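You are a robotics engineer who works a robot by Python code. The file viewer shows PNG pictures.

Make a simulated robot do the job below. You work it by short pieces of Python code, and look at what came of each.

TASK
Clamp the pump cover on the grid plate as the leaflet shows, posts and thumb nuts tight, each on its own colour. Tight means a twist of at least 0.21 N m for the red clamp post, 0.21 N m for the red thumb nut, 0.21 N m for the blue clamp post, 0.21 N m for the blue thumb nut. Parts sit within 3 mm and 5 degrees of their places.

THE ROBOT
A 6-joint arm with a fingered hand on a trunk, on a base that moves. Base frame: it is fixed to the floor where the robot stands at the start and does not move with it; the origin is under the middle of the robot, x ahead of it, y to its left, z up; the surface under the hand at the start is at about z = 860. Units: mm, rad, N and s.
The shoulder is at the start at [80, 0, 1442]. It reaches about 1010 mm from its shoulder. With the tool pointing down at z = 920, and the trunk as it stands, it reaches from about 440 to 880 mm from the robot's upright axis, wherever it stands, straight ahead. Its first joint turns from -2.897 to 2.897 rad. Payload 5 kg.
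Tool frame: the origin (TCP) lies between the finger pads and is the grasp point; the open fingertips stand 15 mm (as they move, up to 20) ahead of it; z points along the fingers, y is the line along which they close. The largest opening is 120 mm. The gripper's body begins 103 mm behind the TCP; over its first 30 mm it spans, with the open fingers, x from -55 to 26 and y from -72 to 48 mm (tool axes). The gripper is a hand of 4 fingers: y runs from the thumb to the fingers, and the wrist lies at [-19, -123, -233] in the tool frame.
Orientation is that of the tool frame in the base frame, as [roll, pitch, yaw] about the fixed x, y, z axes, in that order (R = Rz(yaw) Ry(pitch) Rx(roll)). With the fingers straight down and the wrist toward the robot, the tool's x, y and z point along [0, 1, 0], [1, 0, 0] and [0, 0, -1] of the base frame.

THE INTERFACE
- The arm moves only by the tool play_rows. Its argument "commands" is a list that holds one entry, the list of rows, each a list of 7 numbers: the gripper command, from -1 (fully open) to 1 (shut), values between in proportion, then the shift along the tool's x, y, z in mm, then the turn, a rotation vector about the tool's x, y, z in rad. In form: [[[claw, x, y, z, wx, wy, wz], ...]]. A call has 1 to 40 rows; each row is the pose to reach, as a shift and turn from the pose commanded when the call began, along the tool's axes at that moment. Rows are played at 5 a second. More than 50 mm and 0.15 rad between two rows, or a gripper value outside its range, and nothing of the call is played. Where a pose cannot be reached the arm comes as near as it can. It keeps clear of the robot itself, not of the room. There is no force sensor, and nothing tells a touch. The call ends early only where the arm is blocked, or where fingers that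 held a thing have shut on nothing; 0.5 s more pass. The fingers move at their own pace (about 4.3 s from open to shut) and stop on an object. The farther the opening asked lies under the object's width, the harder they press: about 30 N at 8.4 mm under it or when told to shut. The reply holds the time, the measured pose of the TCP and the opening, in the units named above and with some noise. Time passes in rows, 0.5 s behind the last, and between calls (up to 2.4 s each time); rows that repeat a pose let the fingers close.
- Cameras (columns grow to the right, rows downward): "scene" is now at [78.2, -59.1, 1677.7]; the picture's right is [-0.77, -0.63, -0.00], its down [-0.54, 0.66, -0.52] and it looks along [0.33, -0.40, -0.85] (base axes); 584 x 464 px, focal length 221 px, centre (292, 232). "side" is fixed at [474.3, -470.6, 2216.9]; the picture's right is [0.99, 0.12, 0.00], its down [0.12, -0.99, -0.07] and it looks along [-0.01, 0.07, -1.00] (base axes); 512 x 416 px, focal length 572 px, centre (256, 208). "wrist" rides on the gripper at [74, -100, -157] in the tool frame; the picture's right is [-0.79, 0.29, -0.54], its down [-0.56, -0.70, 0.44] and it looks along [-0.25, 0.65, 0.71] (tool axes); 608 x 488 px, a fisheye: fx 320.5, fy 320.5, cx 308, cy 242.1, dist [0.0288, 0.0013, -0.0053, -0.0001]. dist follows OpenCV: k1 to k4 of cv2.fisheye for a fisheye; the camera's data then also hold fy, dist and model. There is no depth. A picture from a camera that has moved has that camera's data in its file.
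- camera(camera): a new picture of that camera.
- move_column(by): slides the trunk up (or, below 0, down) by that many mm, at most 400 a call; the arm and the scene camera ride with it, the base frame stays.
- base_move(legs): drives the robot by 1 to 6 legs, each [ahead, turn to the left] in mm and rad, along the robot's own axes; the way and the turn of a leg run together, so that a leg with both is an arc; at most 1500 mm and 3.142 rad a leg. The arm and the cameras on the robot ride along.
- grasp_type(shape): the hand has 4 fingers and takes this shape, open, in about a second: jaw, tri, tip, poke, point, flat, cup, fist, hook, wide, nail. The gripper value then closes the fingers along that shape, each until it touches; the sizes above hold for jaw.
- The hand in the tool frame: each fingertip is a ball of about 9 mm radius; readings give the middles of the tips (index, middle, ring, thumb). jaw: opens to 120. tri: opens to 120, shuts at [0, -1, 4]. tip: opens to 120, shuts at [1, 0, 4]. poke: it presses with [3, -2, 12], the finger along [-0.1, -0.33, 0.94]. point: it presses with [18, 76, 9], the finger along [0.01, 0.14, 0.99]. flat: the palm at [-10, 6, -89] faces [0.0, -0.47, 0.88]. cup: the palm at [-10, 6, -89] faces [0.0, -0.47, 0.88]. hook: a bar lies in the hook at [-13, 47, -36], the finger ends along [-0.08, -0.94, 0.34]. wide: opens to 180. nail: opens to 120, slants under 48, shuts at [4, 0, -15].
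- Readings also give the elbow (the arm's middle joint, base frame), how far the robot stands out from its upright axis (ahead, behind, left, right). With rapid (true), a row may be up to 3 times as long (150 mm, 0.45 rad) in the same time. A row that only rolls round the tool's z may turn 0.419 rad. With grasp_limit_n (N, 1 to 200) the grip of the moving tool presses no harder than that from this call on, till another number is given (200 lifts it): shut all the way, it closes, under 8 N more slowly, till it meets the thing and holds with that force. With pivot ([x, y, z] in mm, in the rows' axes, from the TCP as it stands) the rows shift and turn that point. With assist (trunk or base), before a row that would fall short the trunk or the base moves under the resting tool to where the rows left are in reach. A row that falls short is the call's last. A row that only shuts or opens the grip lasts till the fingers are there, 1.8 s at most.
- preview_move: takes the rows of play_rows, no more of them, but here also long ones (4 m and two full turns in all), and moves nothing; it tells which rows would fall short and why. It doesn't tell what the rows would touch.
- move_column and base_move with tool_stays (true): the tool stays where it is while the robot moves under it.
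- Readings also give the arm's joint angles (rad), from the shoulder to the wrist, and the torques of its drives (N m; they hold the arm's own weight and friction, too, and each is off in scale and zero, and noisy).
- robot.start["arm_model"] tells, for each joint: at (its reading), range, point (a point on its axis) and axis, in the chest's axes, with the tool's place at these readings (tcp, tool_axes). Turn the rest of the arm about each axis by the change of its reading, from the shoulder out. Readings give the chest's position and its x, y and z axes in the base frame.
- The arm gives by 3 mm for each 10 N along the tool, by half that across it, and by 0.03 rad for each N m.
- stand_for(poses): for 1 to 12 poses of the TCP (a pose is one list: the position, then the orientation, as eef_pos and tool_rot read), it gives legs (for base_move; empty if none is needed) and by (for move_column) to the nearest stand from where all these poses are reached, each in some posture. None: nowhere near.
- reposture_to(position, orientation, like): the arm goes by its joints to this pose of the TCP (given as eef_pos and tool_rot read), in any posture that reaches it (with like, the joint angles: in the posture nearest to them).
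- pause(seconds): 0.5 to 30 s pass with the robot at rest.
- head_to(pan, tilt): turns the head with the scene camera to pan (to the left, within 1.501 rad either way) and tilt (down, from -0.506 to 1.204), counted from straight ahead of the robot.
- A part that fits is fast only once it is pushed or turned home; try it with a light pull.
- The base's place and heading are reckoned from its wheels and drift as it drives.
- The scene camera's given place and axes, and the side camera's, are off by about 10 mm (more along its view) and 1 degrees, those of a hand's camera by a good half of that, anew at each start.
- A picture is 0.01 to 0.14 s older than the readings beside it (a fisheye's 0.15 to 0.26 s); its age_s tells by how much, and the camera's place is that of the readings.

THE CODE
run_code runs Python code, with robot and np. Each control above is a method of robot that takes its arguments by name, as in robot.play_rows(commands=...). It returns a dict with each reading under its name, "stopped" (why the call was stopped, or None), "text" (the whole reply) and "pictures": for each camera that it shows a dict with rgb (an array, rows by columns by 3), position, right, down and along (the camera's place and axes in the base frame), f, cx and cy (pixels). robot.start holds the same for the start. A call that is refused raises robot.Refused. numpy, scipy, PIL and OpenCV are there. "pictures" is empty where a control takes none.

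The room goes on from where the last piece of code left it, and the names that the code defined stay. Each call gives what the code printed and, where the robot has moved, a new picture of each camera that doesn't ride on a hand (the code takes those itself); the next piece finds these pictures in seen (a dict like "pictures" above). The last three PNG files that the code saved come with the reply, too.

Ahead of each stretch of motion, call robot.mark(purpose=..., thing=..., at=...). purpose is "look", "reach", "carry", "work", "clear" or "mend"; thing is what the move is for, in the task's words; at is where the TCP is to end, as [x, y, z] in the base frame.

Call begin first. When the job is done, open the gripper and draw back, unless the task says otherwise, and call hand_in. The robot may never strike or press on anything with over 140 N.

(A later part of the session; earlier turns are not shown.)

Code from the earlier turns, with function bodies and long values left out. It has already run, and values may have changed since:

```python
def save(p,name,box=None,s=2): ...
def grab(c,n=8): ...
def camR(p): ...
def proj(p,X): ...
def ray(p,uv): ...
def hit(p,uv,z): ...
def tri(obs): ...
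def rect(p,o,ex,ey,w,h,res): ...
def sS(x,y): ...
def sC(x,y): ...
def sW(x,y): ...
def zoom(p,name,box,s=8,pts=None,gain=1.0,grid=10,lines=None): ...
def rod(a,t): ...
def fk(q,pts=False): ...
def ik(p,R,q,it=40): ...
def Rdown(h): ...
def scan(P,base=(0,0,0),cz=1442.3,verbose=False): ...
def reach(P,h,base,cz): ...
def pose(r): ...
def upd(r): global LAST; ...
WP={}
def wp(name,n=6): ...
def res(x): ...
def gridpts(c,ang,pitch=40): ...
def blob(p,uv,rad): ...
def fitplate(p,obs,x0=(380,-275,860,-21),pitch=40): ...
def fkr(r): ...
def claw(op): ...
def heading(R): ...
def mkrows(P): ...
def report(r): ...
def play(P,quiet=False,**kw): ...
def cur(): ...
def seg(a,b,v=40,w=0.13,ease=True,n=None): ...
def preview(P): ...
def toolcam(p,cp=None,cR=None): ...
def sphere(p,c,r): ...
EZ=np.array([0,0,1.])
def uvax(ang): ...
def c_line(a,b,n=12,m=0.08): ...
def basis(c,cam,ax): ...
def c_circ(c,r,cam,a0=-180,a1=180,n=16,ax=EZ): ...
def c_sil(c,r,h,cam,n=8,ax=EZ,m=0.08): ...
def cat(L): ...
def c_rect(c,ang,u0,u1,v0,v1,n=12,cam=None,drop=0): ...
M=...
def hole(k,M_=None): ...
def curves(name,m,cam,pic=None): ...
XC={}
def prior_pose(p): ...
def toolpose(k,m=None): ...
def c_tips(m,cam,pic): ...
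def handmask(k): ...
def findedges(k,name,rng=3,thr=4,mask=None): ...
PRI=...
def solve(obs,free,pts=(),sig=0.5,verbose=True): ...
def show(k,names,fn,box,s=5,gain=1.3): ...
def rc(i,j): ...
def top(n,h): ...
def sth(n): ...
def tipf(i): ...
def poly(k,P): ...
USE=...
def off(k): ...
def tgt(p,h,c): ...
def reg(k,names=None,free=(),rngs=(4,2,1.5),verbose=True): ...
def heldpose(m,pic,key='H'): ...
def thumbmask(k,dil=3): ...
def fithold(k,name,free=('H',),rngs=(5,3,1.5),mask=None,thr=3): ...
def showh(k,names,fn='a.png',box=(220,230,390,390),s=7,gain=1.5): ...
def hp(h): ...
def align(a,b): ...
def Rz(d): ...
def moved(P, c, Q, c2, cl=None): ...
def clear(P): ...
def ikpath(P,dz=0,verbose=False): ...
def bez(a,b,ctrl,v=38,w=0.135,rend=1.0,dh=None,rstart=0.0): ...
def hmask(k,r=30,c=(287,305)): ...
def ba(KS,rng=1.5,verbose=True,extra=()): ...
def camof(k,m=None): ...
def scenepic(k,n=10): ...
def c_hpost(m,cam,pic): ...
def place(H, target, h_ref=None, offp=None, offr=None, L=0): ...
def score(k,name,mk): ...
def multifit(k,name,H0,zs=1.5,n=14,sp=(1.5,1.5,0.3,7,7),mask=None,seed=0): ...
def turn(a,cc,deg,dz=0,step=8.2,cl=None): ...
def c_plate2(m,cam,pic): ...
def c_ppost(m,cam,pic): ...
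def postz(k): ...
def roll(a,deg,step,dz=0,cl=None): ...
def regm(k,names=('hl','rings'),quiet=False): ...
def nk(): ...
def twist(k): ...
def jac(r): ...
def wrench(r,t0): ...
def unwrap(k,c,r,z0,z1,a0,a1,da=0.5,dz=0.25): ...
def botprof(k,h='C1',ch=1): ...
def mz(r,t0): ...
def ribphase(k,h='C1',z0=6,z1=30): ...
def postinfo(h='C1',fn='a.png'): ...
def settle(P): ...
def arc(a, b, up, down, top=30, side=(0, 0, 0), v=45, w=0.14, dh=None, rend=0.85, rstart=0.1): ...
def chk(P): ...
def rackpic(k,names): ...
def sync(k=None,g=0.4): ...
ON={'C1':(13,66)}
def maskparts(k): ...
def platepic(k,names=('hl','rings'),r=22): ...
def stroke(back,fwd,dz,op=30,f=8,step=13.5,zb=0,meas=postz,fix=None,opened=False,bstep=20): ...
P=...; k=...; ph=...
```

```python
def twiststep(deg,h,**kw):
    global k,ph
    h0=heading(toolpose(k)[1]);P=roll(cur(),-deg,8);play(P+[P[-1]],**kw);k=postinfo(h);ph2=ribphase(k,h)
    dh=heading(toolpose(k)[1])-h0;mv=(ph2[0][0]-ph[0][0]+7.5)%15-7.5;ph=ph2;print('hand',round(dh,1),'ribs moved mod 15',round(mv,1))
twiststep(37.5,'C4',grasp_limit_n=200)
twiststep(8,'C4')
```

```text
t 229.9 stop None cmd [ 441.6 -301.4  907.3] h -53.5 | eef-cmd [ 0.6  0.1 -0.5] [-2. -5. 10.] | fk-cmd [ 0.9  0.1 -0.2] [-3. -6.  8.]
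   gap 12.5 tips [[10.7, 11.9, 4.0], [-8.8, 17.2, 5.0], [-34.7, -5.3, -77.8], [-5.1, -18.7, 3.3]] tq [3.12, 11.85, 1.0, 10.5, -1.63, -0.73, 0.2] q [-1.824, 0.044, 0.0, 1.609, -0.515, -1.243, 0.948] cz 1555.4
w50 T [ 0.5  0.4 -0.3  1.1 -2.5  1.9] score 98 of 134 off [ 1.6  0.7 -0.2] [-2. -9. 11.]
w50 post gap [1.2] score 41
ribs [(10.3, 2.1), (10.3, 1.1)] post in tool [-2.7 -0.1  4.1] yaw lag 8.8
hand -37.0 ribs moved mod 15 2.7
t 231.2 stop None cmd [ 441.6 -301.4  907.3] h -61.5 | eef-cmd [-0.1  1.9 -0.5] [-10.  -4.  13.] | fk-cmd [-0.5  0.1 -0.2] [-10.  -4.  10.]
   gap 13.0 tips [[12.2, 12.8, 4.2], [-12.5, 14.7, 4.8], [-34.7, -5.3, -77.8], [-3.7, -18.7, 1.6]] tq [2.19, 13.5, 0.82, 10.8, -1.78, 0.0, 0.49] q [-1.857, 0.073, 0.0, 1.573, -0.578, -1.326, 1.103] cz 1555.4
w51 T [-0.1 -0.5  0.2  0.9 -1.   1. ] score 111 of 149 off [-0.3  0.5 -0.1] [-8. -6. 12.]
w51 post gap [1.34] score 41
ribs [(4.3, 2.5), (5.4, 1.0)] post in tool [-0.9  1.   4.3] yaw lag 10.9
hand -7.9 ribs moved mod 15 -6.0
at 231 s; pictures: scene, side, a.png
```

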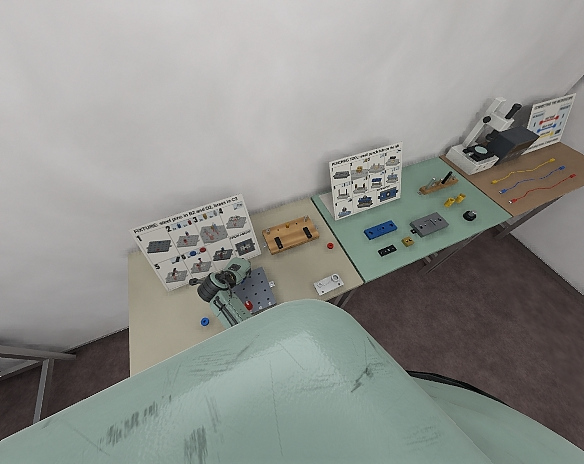

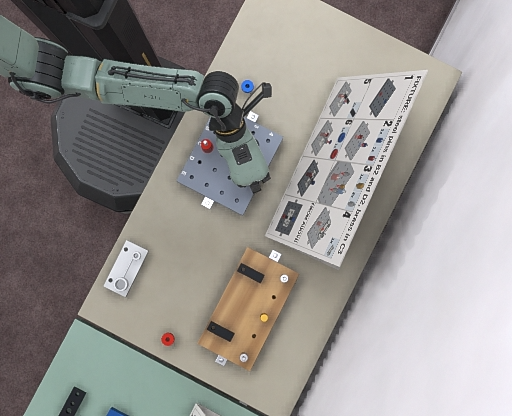

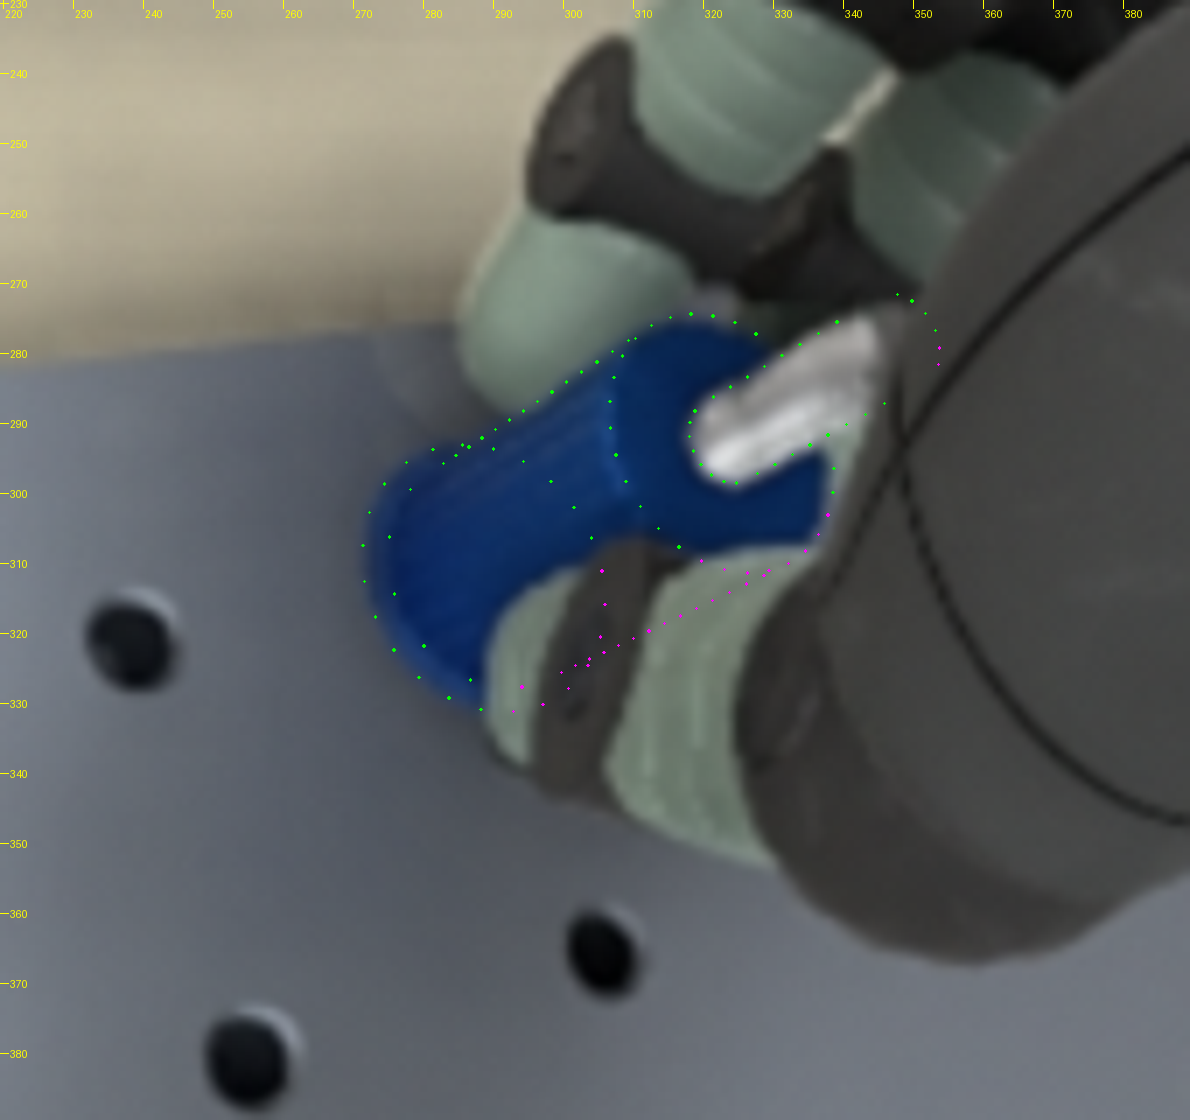

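```python
twiststep(15,'C4')
twiststep(8,'C4')
```

```text
t 232.0 stop None cmd [ 441.6 -301.4  907.3] h -76.5 | eef-cmd [ 2.6  1.5 -0.1] [-5. -1. 21.] | fk-cmd [ 2.1  2.  -0.4] [-8. -2. 21.]
   gap 13.2 tips [[12.9, 11.6, 3.5], [-13.4, 16.8, 4.2], [-34.7, -5.3, -77.8], [-5.7, -17.3, 1.9]] tq [5.14, 12.39, 0.97, 9.48, -2.4, -2.21, 0.45] q [-1.895, 0.145, 0.0, 1.484, -0.637, -1.477, 1.353] cz 1555.6
w52 T [-0.9 -0.8 -0.3  0.2 -3.1 27.3] score 105 of 138 off [ 1.6  0.8 -0.5] [-6. -6. 49.]
w52 post gap [1.04] score 39
ribs [(2.1, 1.8), (2.7, 1.6)] post in tool [-2.4  0.9  3.7] yaw lag 21.4
hand -12.9 ribs moved mod 15 -2.2
t 233.0 stop None cmd [ 441.6 -301.4  907.3] h -84.5 | eef-cmd [ 3.4 -3.3  1.1] [-11.  -2.   3.] | fk-cmd [ 3.4 -2.8  0.9] [-13.   1.   1.]
   gap 7.1 tips [[10.0, 8.8, 4.1], [-11.3, 13.0, 5.3], [-34.7, -5.3, -77.8], [16.3, -3.2, -1.8]] tq [-0.37, 11.43, 0.72, 8.34, -0.13, -2.92, -0.13] q [-1.902, 0.199, 0.0, 1.415, -0.658, -1.566, 1.494] cz 1556.1
w53 T [ 0.3 -0.7 -0.4  1.1 -2.4  3.4] score 106 of 137 off [ 4.2 -4.1  0.5] [-11.  -4.   6.]
w53 post gap [5.23] score 11
ribs [(2.4, 1.0), (8.5, 1.8)] post in tool [-4.3 -3.9  4.6] yaw lag 2.1
hand -10.5 ribs moved mod 15 0.3
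at 233 s; pictures: scene, side, a.png
```

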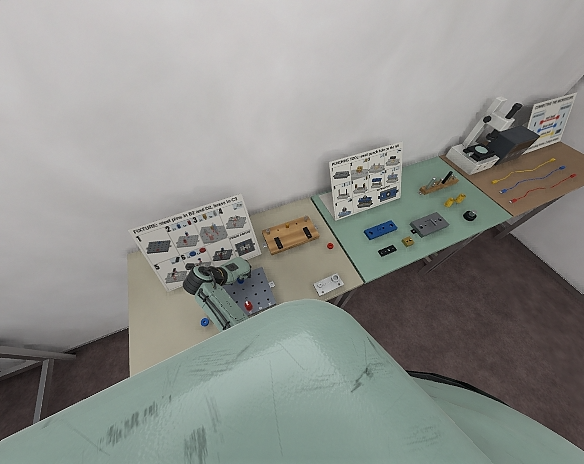

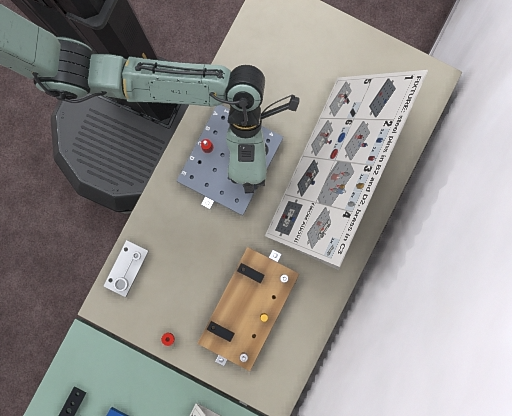

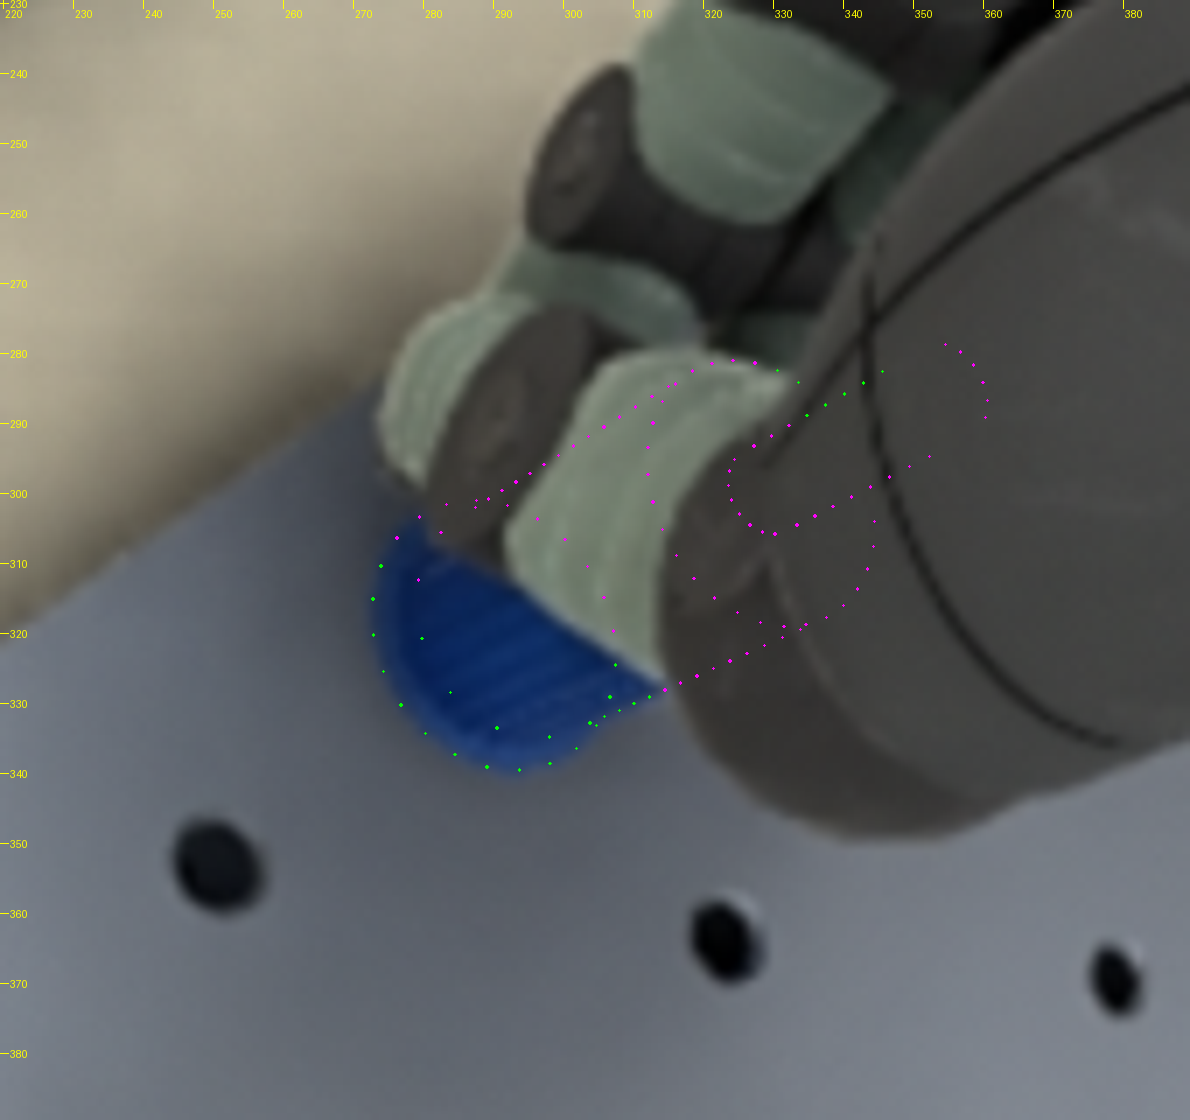

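```python
robot.mark(purpose='clear',thing='blue clamp post',at=(hole('C4')+[0,0,95]).round(1).tolist())
p,R,cl=cur();p2=p+R@np.array([4,0,0]);play([(p2,R,claw(38)),(p2,R,claw(38)),(p2,R,claw(39))])
k=postinfo('C4')
for kk in ['w50','w51','w52']: print(mz(WP[kk]['r'],np.array([1.1,0,0.7,10.4,-1.1,0,0.22])+np.array([0,{'w50':14.5,'w51':15.3,'w52':17}[kk],0,0,0,{'w50':.85,'w51':.65,'w52':.3}[kk],0])))
```

```text
t 234.4 stop None cmd [ 445.6 -301.   907.3] h -84.5 | eef-cmd [-1.8  1.6  0.5] [-5.  3.  1.] | fk-cmd [-2.3  0.6 -0.6] [-4.  1.  2.]
   gap 40.2 tips [[10.9, 28.1, 5.2], [-10.3, 28.9, 4.7], [-33.8, -8.4, -65.0], [0.4, -29.8, 3.5]] tq [1.52, 17.45, 0.65, 9.8, -1.27, 0.13, 0.25] q [-1.904, 0.201, 0.0, 1.41, -0.648, -1.566, 1.496] cz 1555.6
w54 T [ 0.5 -0.9 -0.7  0.1 -2.4 -0.2] score 94 of 122 off [-1.4 -0.6 -0.7] [-4. -2.  2.]
w54 post gap [1.61] score 42
ribs [(1.0, 2.8), (2.1, 2.2)] post in tool [-3.1  0.2  3.5] yaw lag 1.8
[-6.22 -3.21 -3.77  0.33]
[-2.85 -0.22 -2.03  0.47]
[-9.04  2.41 -2.32  0.71]
at 234 s; pictures: scene, side, a.png
```

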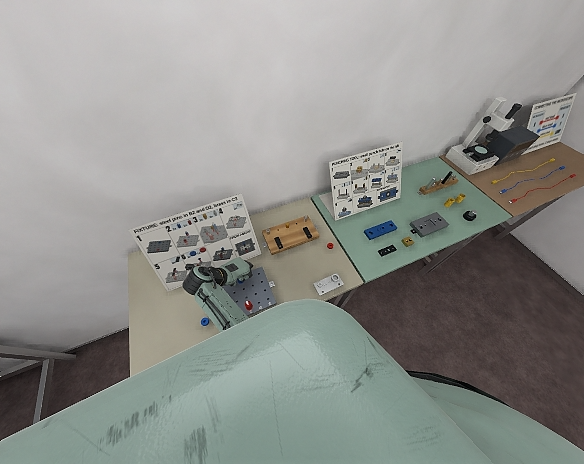

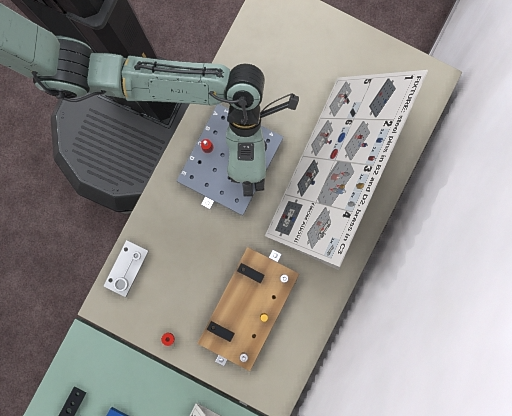

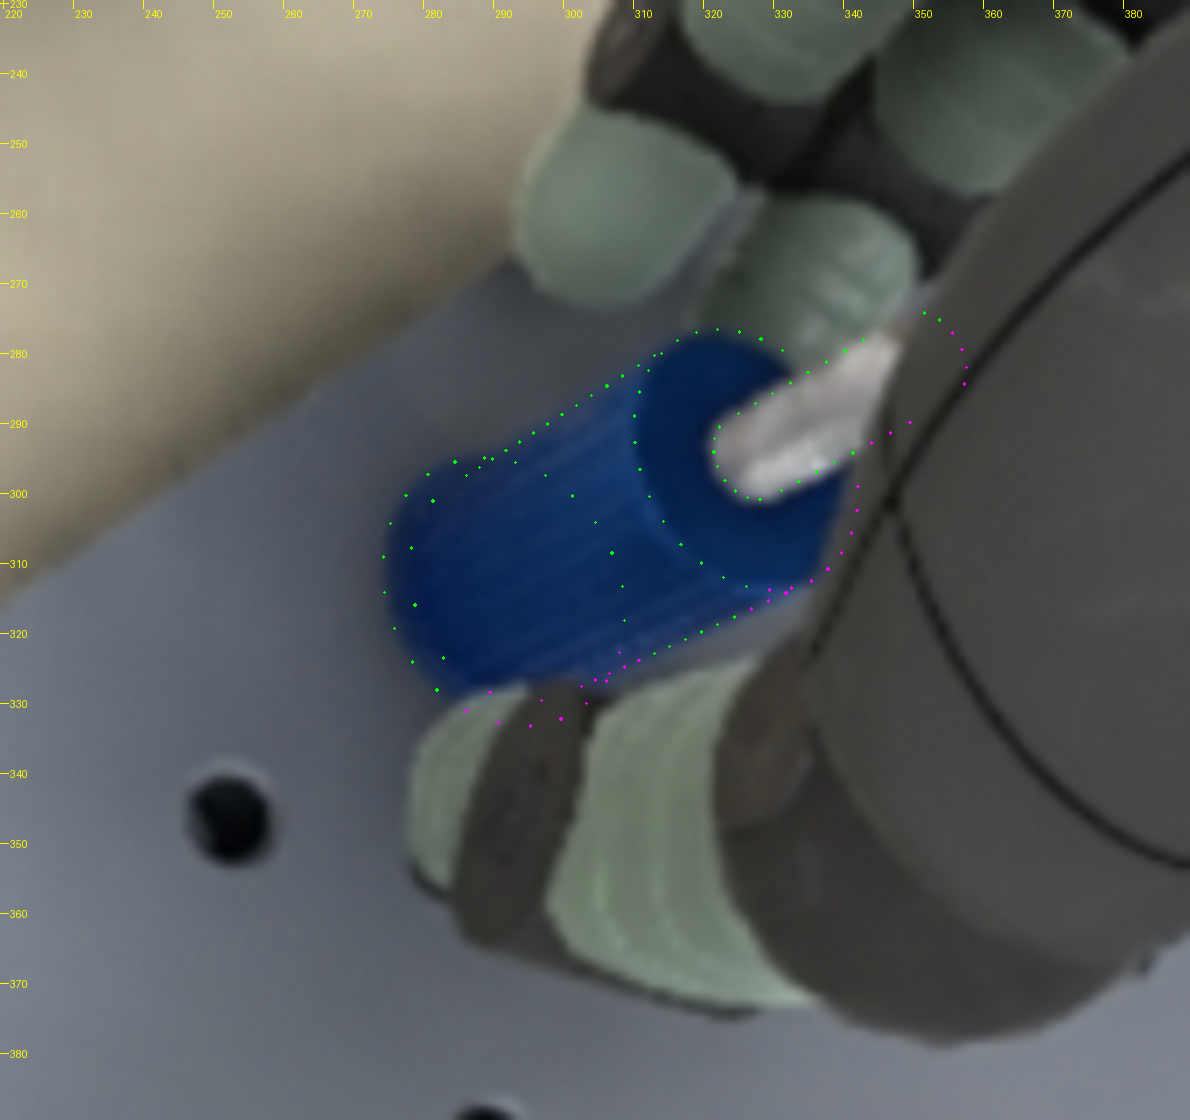

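```python
ON['C4']=(13,66)
sync(k,0.8)
hd=-40;g=np.r_[M['s1'],M['rack'][2]+20.5]-1.2*Rdown(hd)[:,1]
b=(g+[0,0,2],Rdown(hd),claw(36));P=arc(cur(),b,56,34,top=12,side=(-70,-20,0));chk(P)
assert clear(P)>20
robot.mark(purpose='reach',thing='steel pin',at=g.round(1).tolist())
play(P)
M['pin']=np.array([8.85,23.7,3.9,12,3.9,11.])
def c_hpin(m,cam,pic,parts='btsd'):
    c,ax=heldpose(m,pic);r,h,r2,h2,r3,h3=m['pin'];L=[]
    if 'b' in parts: L+=[c_circ(c,r,cam,-85,85,14,ax),c_sil(c,r,h,cam,9,ax)]
    if 't' in parts: L+=[c_circ(c+h*ax,r,cam,-140,140,26,ax)]
    if 'T' in parts: L+=[c_circ(c+h*ax,r,cam,-180,180,32,ax)]
    if 's' in parts: L+=[c_circ(c+h*ax,r2,cam,-80,80,6,ax),c_sil(c+h*ax,r2,h2*.9,cam,5,ax),c_circ(c+(h+h2)*ax,r2-.3,cam,-180,180,12,ax)]
    if 'd' in parts: L+=[c_circ(c-h3*ax,r3,cam,-70,70,8,ax)]
    return cat(L)
XC['hpin']=lambda m,c,p:c_hpin(m,c,p,'bts');XC['hpind']=lambda m,c,p:c_hpin(m,c,p,'btsd');XC['hbr']=lambda m,c,p:c_hpin(m,c,p,'bT');XC['hbrd']=lambda m,c,p:c_hpin(m,c,p,'bTd')
k=nk();rackpic(k,['rack','st1','st2'])
def inrack(k,n):
    t,R=toolpose(k);return np.r_[R.T@(np.r_[M[n][:2],M['rack'][2]]-t),(R.T@EZ)[:2]*100]
M['H']=inrack(k,'s1');print(M['H']);PRI['H']=(M['H'].copy(),np.array([.5,.5,.1,.1,.1]))
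fithold(k,'hpin',free=('H','pin'),rngs=(2,1.5));del PRI['H']
showh(k,['hpin'],'a.png');show(k,USE[k],'b.png',(0,0,608,488),2)
```

```text
15 rows; leaflet 22.3 ik 0.41
[[444, -302, 911, -84], [444, -302, 924, -82], [444, -302, 945, -79], [444, -310, 967, -74], [446, -350, 971, -70], [454, -390, 972, -65], [468, -428, 972, -61], [485, -465, 970, -56], [507, -499, 966, -51], [531, -529, 957, -47], [544, -542, 937, -43], [544, -542, 920, -40], [544, -542, 910, -40], [544, -542, 907, -40], [544, -542, 906, -40]]
t 237.8 stop None cmd [ 544.4 -542.1  906.3] h -40.0 | eef-cmd [ 2.2 -0.8  0.3] [-2.  5.  1.] | fk-cmd [1.4 0.  0.5] [-2.  3.  1.]
   gap 36.1 tips [[10.4, 25.3, 4.7], [-11.0, 26.3, 3.6], [-33.8, -8.4, -65.0], [0.6, -28.1, 2.4]] tq [0.96, 24.18, 0.4, 11.18, -0.12, 1.27, 0.29] q [-1.344, 0.503, 0.0, 0.953, -0.145, -0.824, 0.236] cz 1555.6
w55 T [ 0.7 -0.  -0.7  0.5 -1.3  2. ] score 106 of 118 off [ 2.7 -0.2 -0.7] [-1.  3.  4.]
[-1.449 -0.953 21.83  -0.28  -0.192]
H [-1.57 -1.28 21.84 -0.28 -0.2 ] +- [0.15 0.21 0.1  0.1  0.1 ]
pin [ 8.99 23.52  3.43 11.06  3.9  11.  ] +- [ 0.08  0.33  0.12  0.38 20.   20.  ]
[('w55', 'hpin', 68, 0.36)]
world [ 544.978 -542.721  883.817] tilt deg [0.    0.003]
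at 238 s; pictures: scene, side, a.png, b.png
```

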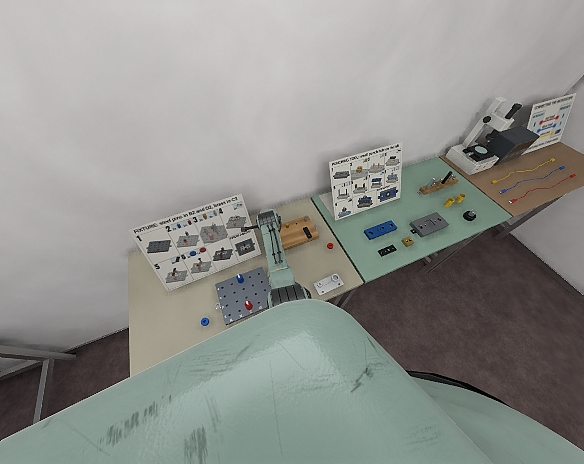

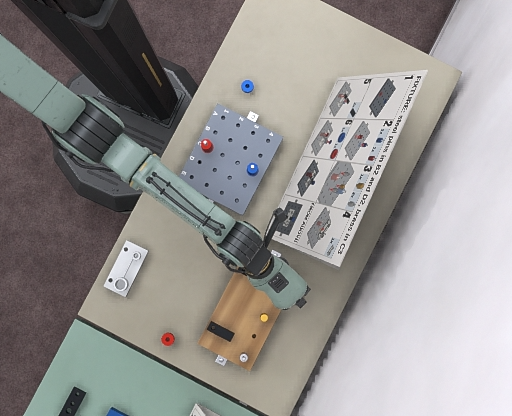

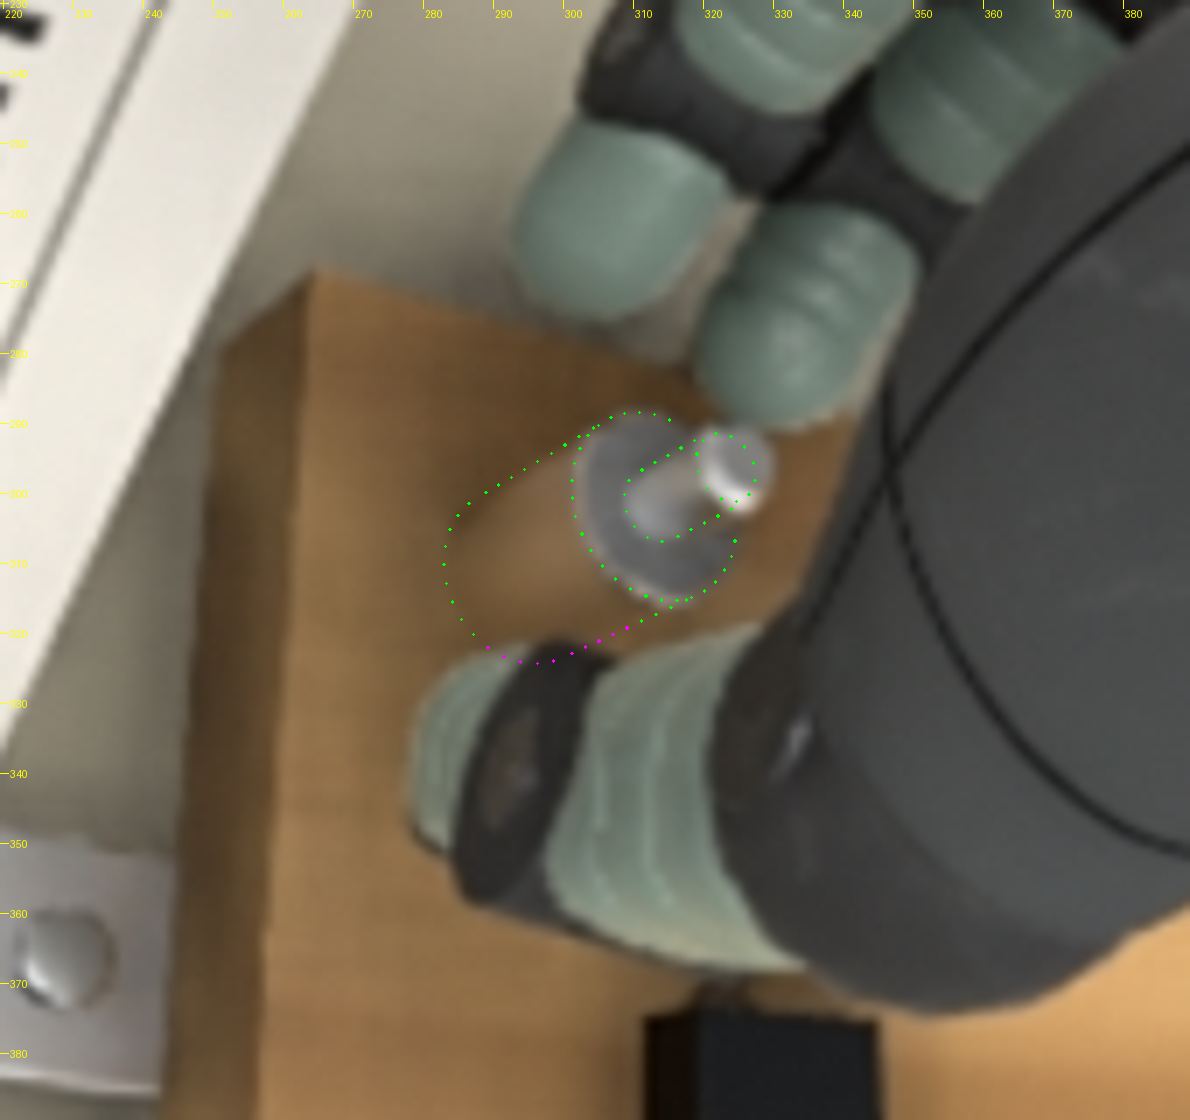

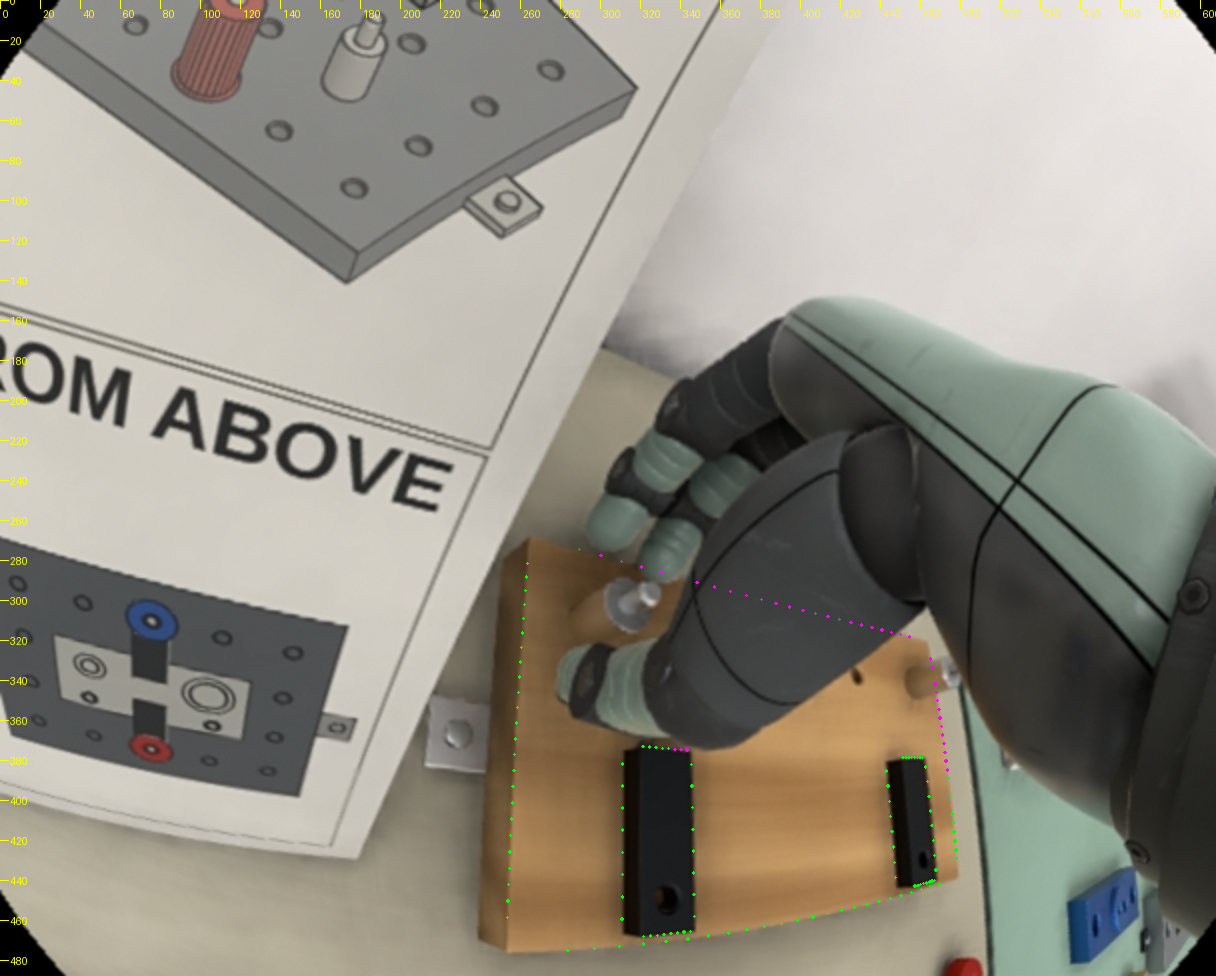

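```python
M['pin']=np.array([8.95,23.7,3.9,12.7,3.6,11.])
def centre_close(k,H,want,f,pre):
    sync(k);p,R,cl=cur();t,Ra=toolpose(k);g=p+Ra@(np.array(H[:3])-want);R2=Rdown(heading(R))
    play([(g,R2,claw(pre+4)),(g,R2,claw(pre)),(g,R2,1.0)],grasp_limit_n=f)
centre_close(k,M['H'],[0,1.0,20],4,20)
k=nk();rackpic(k,['rack','st1','st2']);H0=inrack(k,'s1');print(H0)
multifit(k,'hpin',H0,zs=0.2,n=4,sp=(1,1,.1,4,4));showh(k,['hpin'],'a.png')
```

```text
t 240.0 stop None cmd [ 544.3 -542.1  903.8] h -39.9 | eef-cmd [-1.6 -0.8  1.1] [-1.  5. -0.] | fk-cmd [-2.8 -0.4  0.5] [-2.  6. -1.]
   gap 9.7 tips [[11.1, 12.8, 4.9], [-10.8, 14.2, 3.3], [-33.4, -8.7, -69.5], [-0.1, -15.5, 3.6]] tq [1.18, 24.22, 0.48, 11.07, -0.15, 1.28, 0.21] q [-1.34, 0.494, 0.0, 0.962, -0.143, -0.826, 0.23] cz 1555.6
w56 T [ 1.1  0.1 -0.9  0.3 -1.6  2.2] score 102 of 114 off [-0.5 -0.3  0.6] [-0.  3.  2.]
[ 0.627  1.532 20.559 -0.239 -0.233]
34.8 [ 0.3  0.6 20.6 -5.3  3.8]
34.5 [ 0.3  0.6 20.6 -5.4  3.7]
34.5 [ 0.2  0.7 20.6 -5.1  2.9]
H [ 0.3  0.6 20.6 -5.3  3.5] world [ 544.4 -542.6  883.8] tilt deg [-0.2 -3.6]
at 240 s; pictures: scene, side, a.png
```

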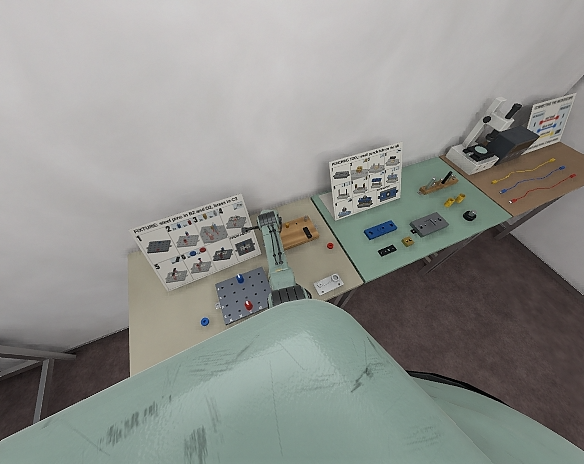

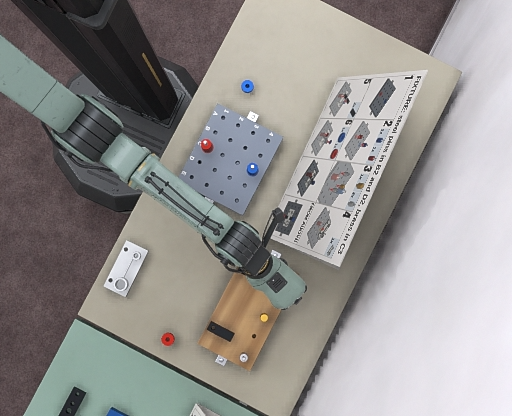

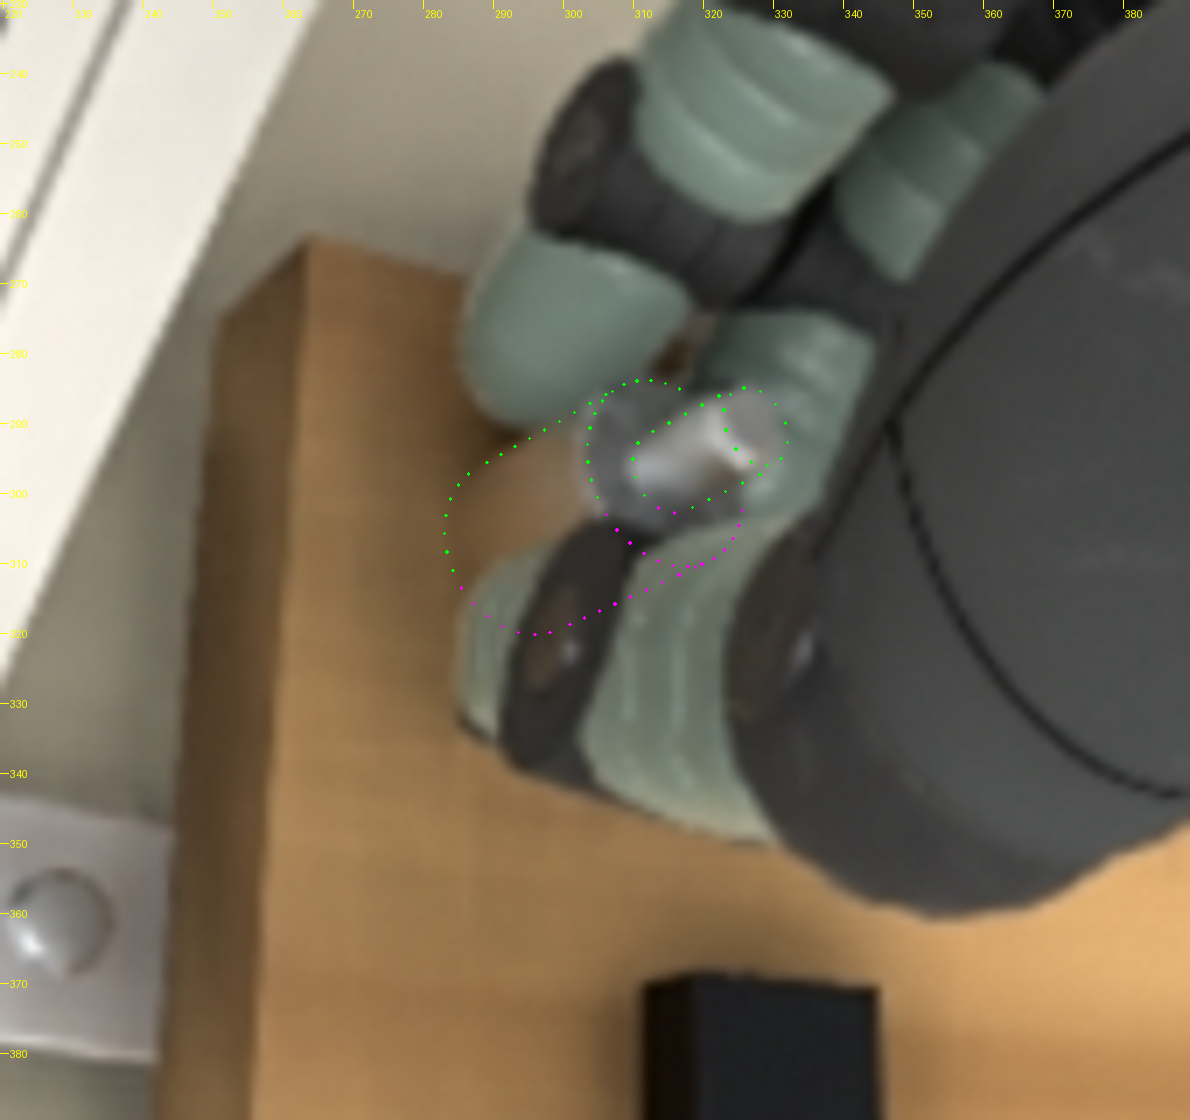

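```python
Hg=np.array([0.4,1.3,20.6,0,0.]);kpick=k
sync(k)
robot.mark(purpose='carry',thing='steel pin',at=(hole('B2')+[0,0,20.6]).round(1).tolist())
b=place(Hg,hole('B2')+[0,0,20],h_ref=-65)
P=arc(cur(),b,40,66,top=15,side=(-90,-20,0),v=38);chk(P);assert clear(P)>18
play(P)
k=nk();platepic(k);c,ax=multifit(k,'hpin',Hg,zs=0.3,n=5,sp=(1,1,.1,4,4));print(c-hole('B2'),c-11*ax-hole('B2'))
showh(k,['hpind','hl'],'a.png',box=(250,260,350,350),s=12);zoom(WP[k],'b.png',(250,260,350,350),12,gain=1.6)
```

```text
20 rows; leaflet 23.3 ik 0.37
[[544, -542, 909, -40], [544, -542, 920, -40], [544, -542, 939, -41], [538, -538, 959, -43], [519, -520, 974, -45], [497, -496, 983, -47], [475, -469, 989, -48], [454, -440, 992, -50], [435, -409, 995, -52], [418, -377, 996, -54], [403, -344, 996, -56], [391, -310, 996, -58], [383, -274, 994, -60], [379, -240, 988, -62], [379, -236, 968, -63], [379, -236, 946, -65], [379, -236, 931, -65], [379, -236, 922, -65], [379, -236, 919, -65], [379, -236, 919, -65]]
t 244.1 stop None cmd [ 378.8 -235.9  918.7] h -65.0 | eef-cmd [0.1 1.4 0.7] [-3. -0. -5.] | fk-cmd [-1.9  2.1 -0.2] [-2.  1. -4.]
   gap 9.7 tips [[11.7, 12.2, 4.7], [-10.9, 12.7, 4.1], [-32.6, -6.1, -74.0], [-0.1, -15.5, 3.6]] tq [1.17, 10.3, 0.32, 11.09, -1.28, 0.34, 0.2] q [-2.051, -0.047, 0.0, 1.744, -0.625, -1.524, 1.295] cz 1555.6
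w57 T [ 0.4 -0.5  0.1  1.3  0.6  0.7] score 73 of 92 off [-0.4  0.8  0.4] [ 0.  0. -4.]
35.6 [-0.4  0.6 20.6 -0.4  7.3]
30.7 [-0.5  1.3 20.5  3.4  1.4]
30.7 [-0.5  1.3 20.5  3.5  1.5]
H [-0.4  0.6 20.6 -0.4  7.3] world [ 378.2 -235.8  898.5] tilt deg [ 1.6 -3.9]
[-1.429  1.181 20.43 ] [-1.731  1.922  9.459]
at 244 s; pictures: scene, side, a.png, b.png
```

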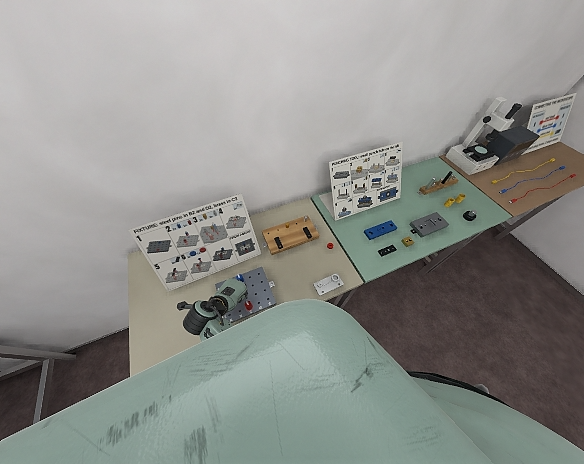

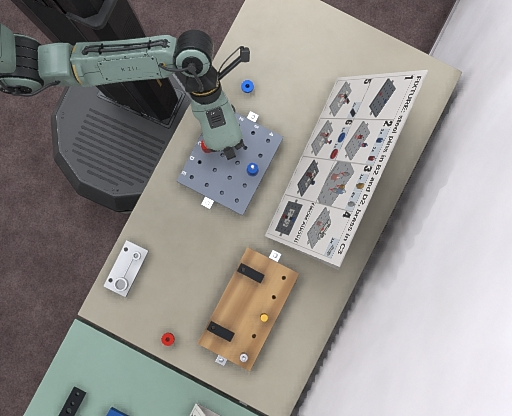

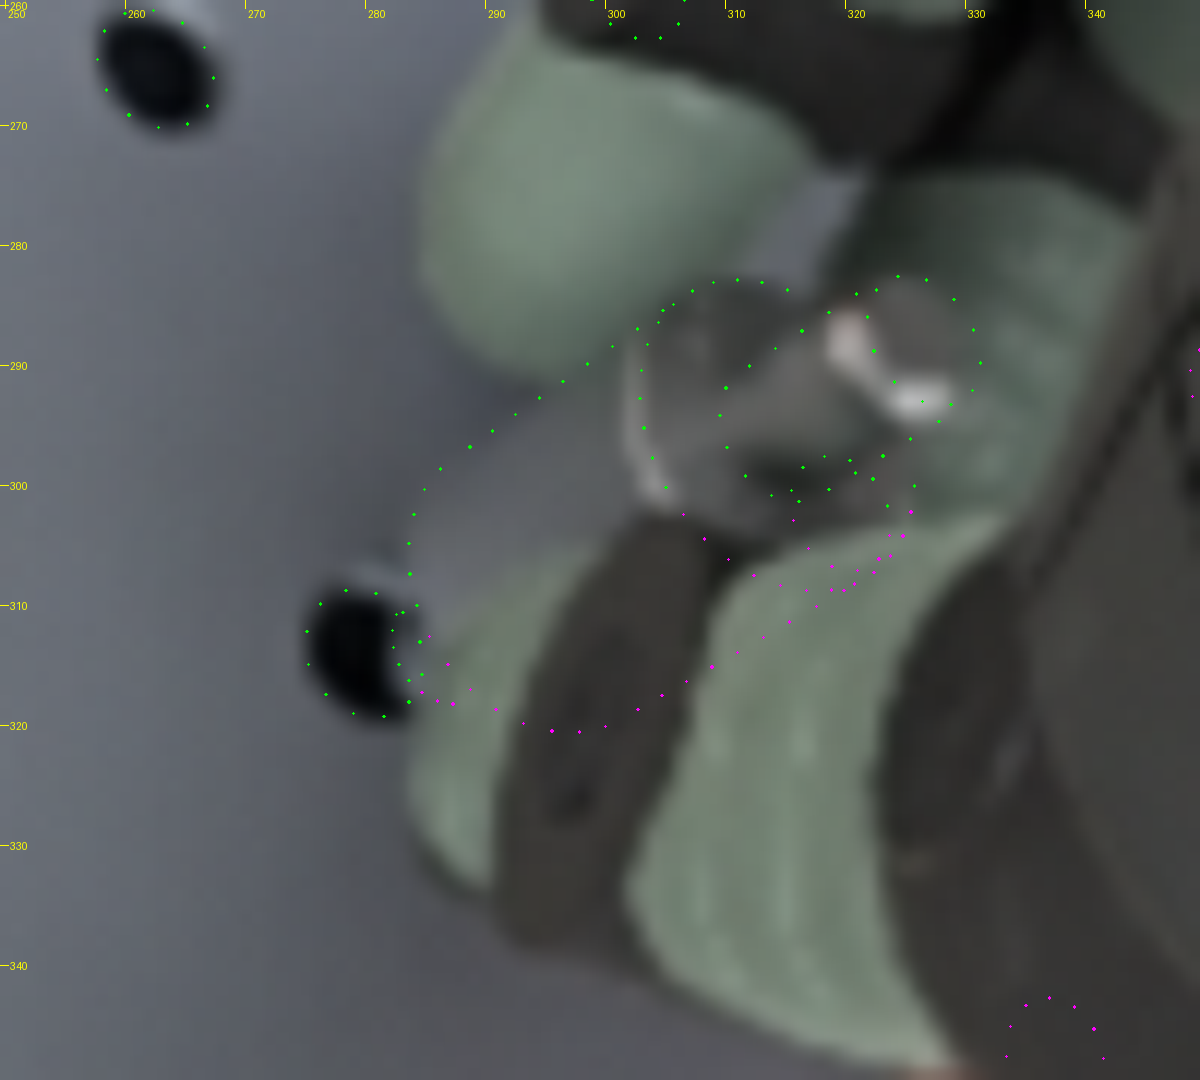

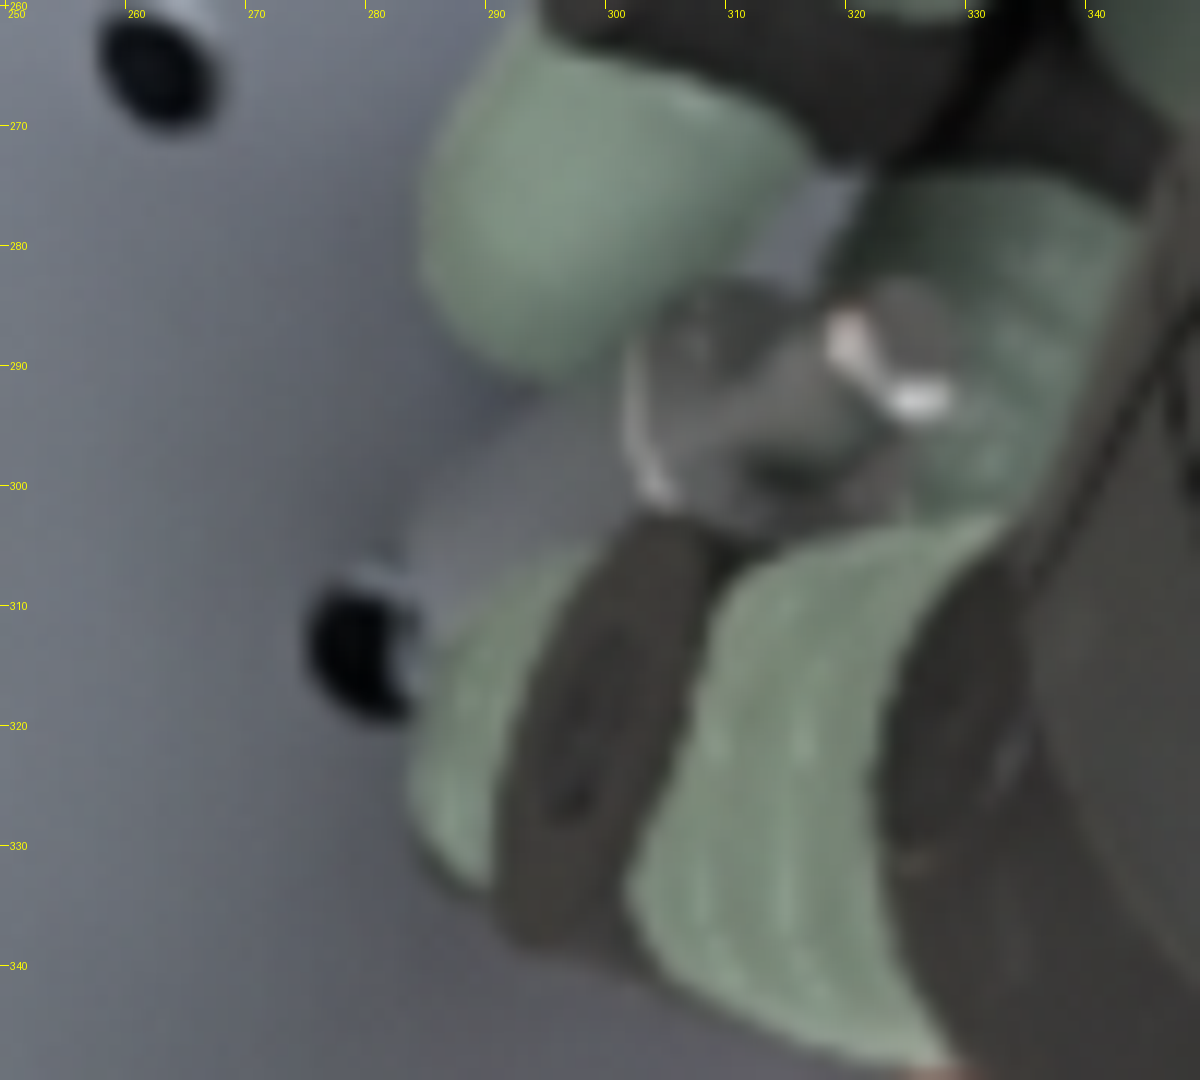

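```python
def insert(k,H,target,L,gaps,cl=None):
    M['H']=np.array(H,float);c,ax=heldpose(M,camof(k));tip=c-L*ax;print('tip off',(tip-target).round(1),'tilt',np.degrees(ax[:2]).round(1))
    sync(k,0.4);a=cur();Q=align(ax,EZ)
    return [moved(a,tip,Q,target+[0,0,g-L],cl) for g in gaps]
P=insert(k,[-0.25,1.0,20.6,1.5,4.5],hole('B2'),11,[18,14.5,12,10,8,6.5,6.2]);play(P)
k=nk();platepic(k);c,ax=multifit(k,'hpin',[-0.25,1.0,20.6,1.5,4.5],zs=0.5,n=5,sp=(1,1,.1,4,4));print(c-hole('B2'),c-11*ax-hole('B2'))
showh(k,['hpind','hl'],'a.png',box=(250,260,350,350),s=12)
```

```text
tip off [-1.5  1.2  9.4] tilt [ 1.9 -2. ]
t 245.6 stop None cmd [ 378.8 -235.2  904.8] h -65.1 | eef-cmd [ 1.4 -1.4  0.7] [ 3.  0. -2.] | fk-cmd [-1.1  0.2 -1.3] [ 3.  3. -3.]
   gap 9.2 tips [[11.7, 12.2, 4.7], [-10.9, 12.7, 4.1], [-32.6, -6.1, -74.0], [-0.1, -15.5, 3.6]] tq [0.8, 10.82, 0.81, 10.57, -1.42, 0.24, 0.23] q [-2.07, -0.058, 0.0, 1.696, -0.667, -1.468, 1.358] cz 1555.6
w58 T [ 0.3 -0.7  0.4  0.7 -0.8  1.4] score 71 of 92 off [ 0.8 -0.8  0.7] [ 4.  0. -2.]
39.1 [-0.7  0.8 20.7  0.7  6.4]
39.1 [-0.7  0.8 20.7  0.7  6.4]
39.0 [-0.7  0.8 20.7  0.7  6.5]
H [-0.7  0.8 20.7  0.7  6.4] world [ 380.  -237.7  884.8] tilt deg [ 0.1 -1.4]
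[ 0.33  -0.715  6.713] [ 0.32  -0.439 -4.284]
at 246 s; pictures: scene, side, a.png
```

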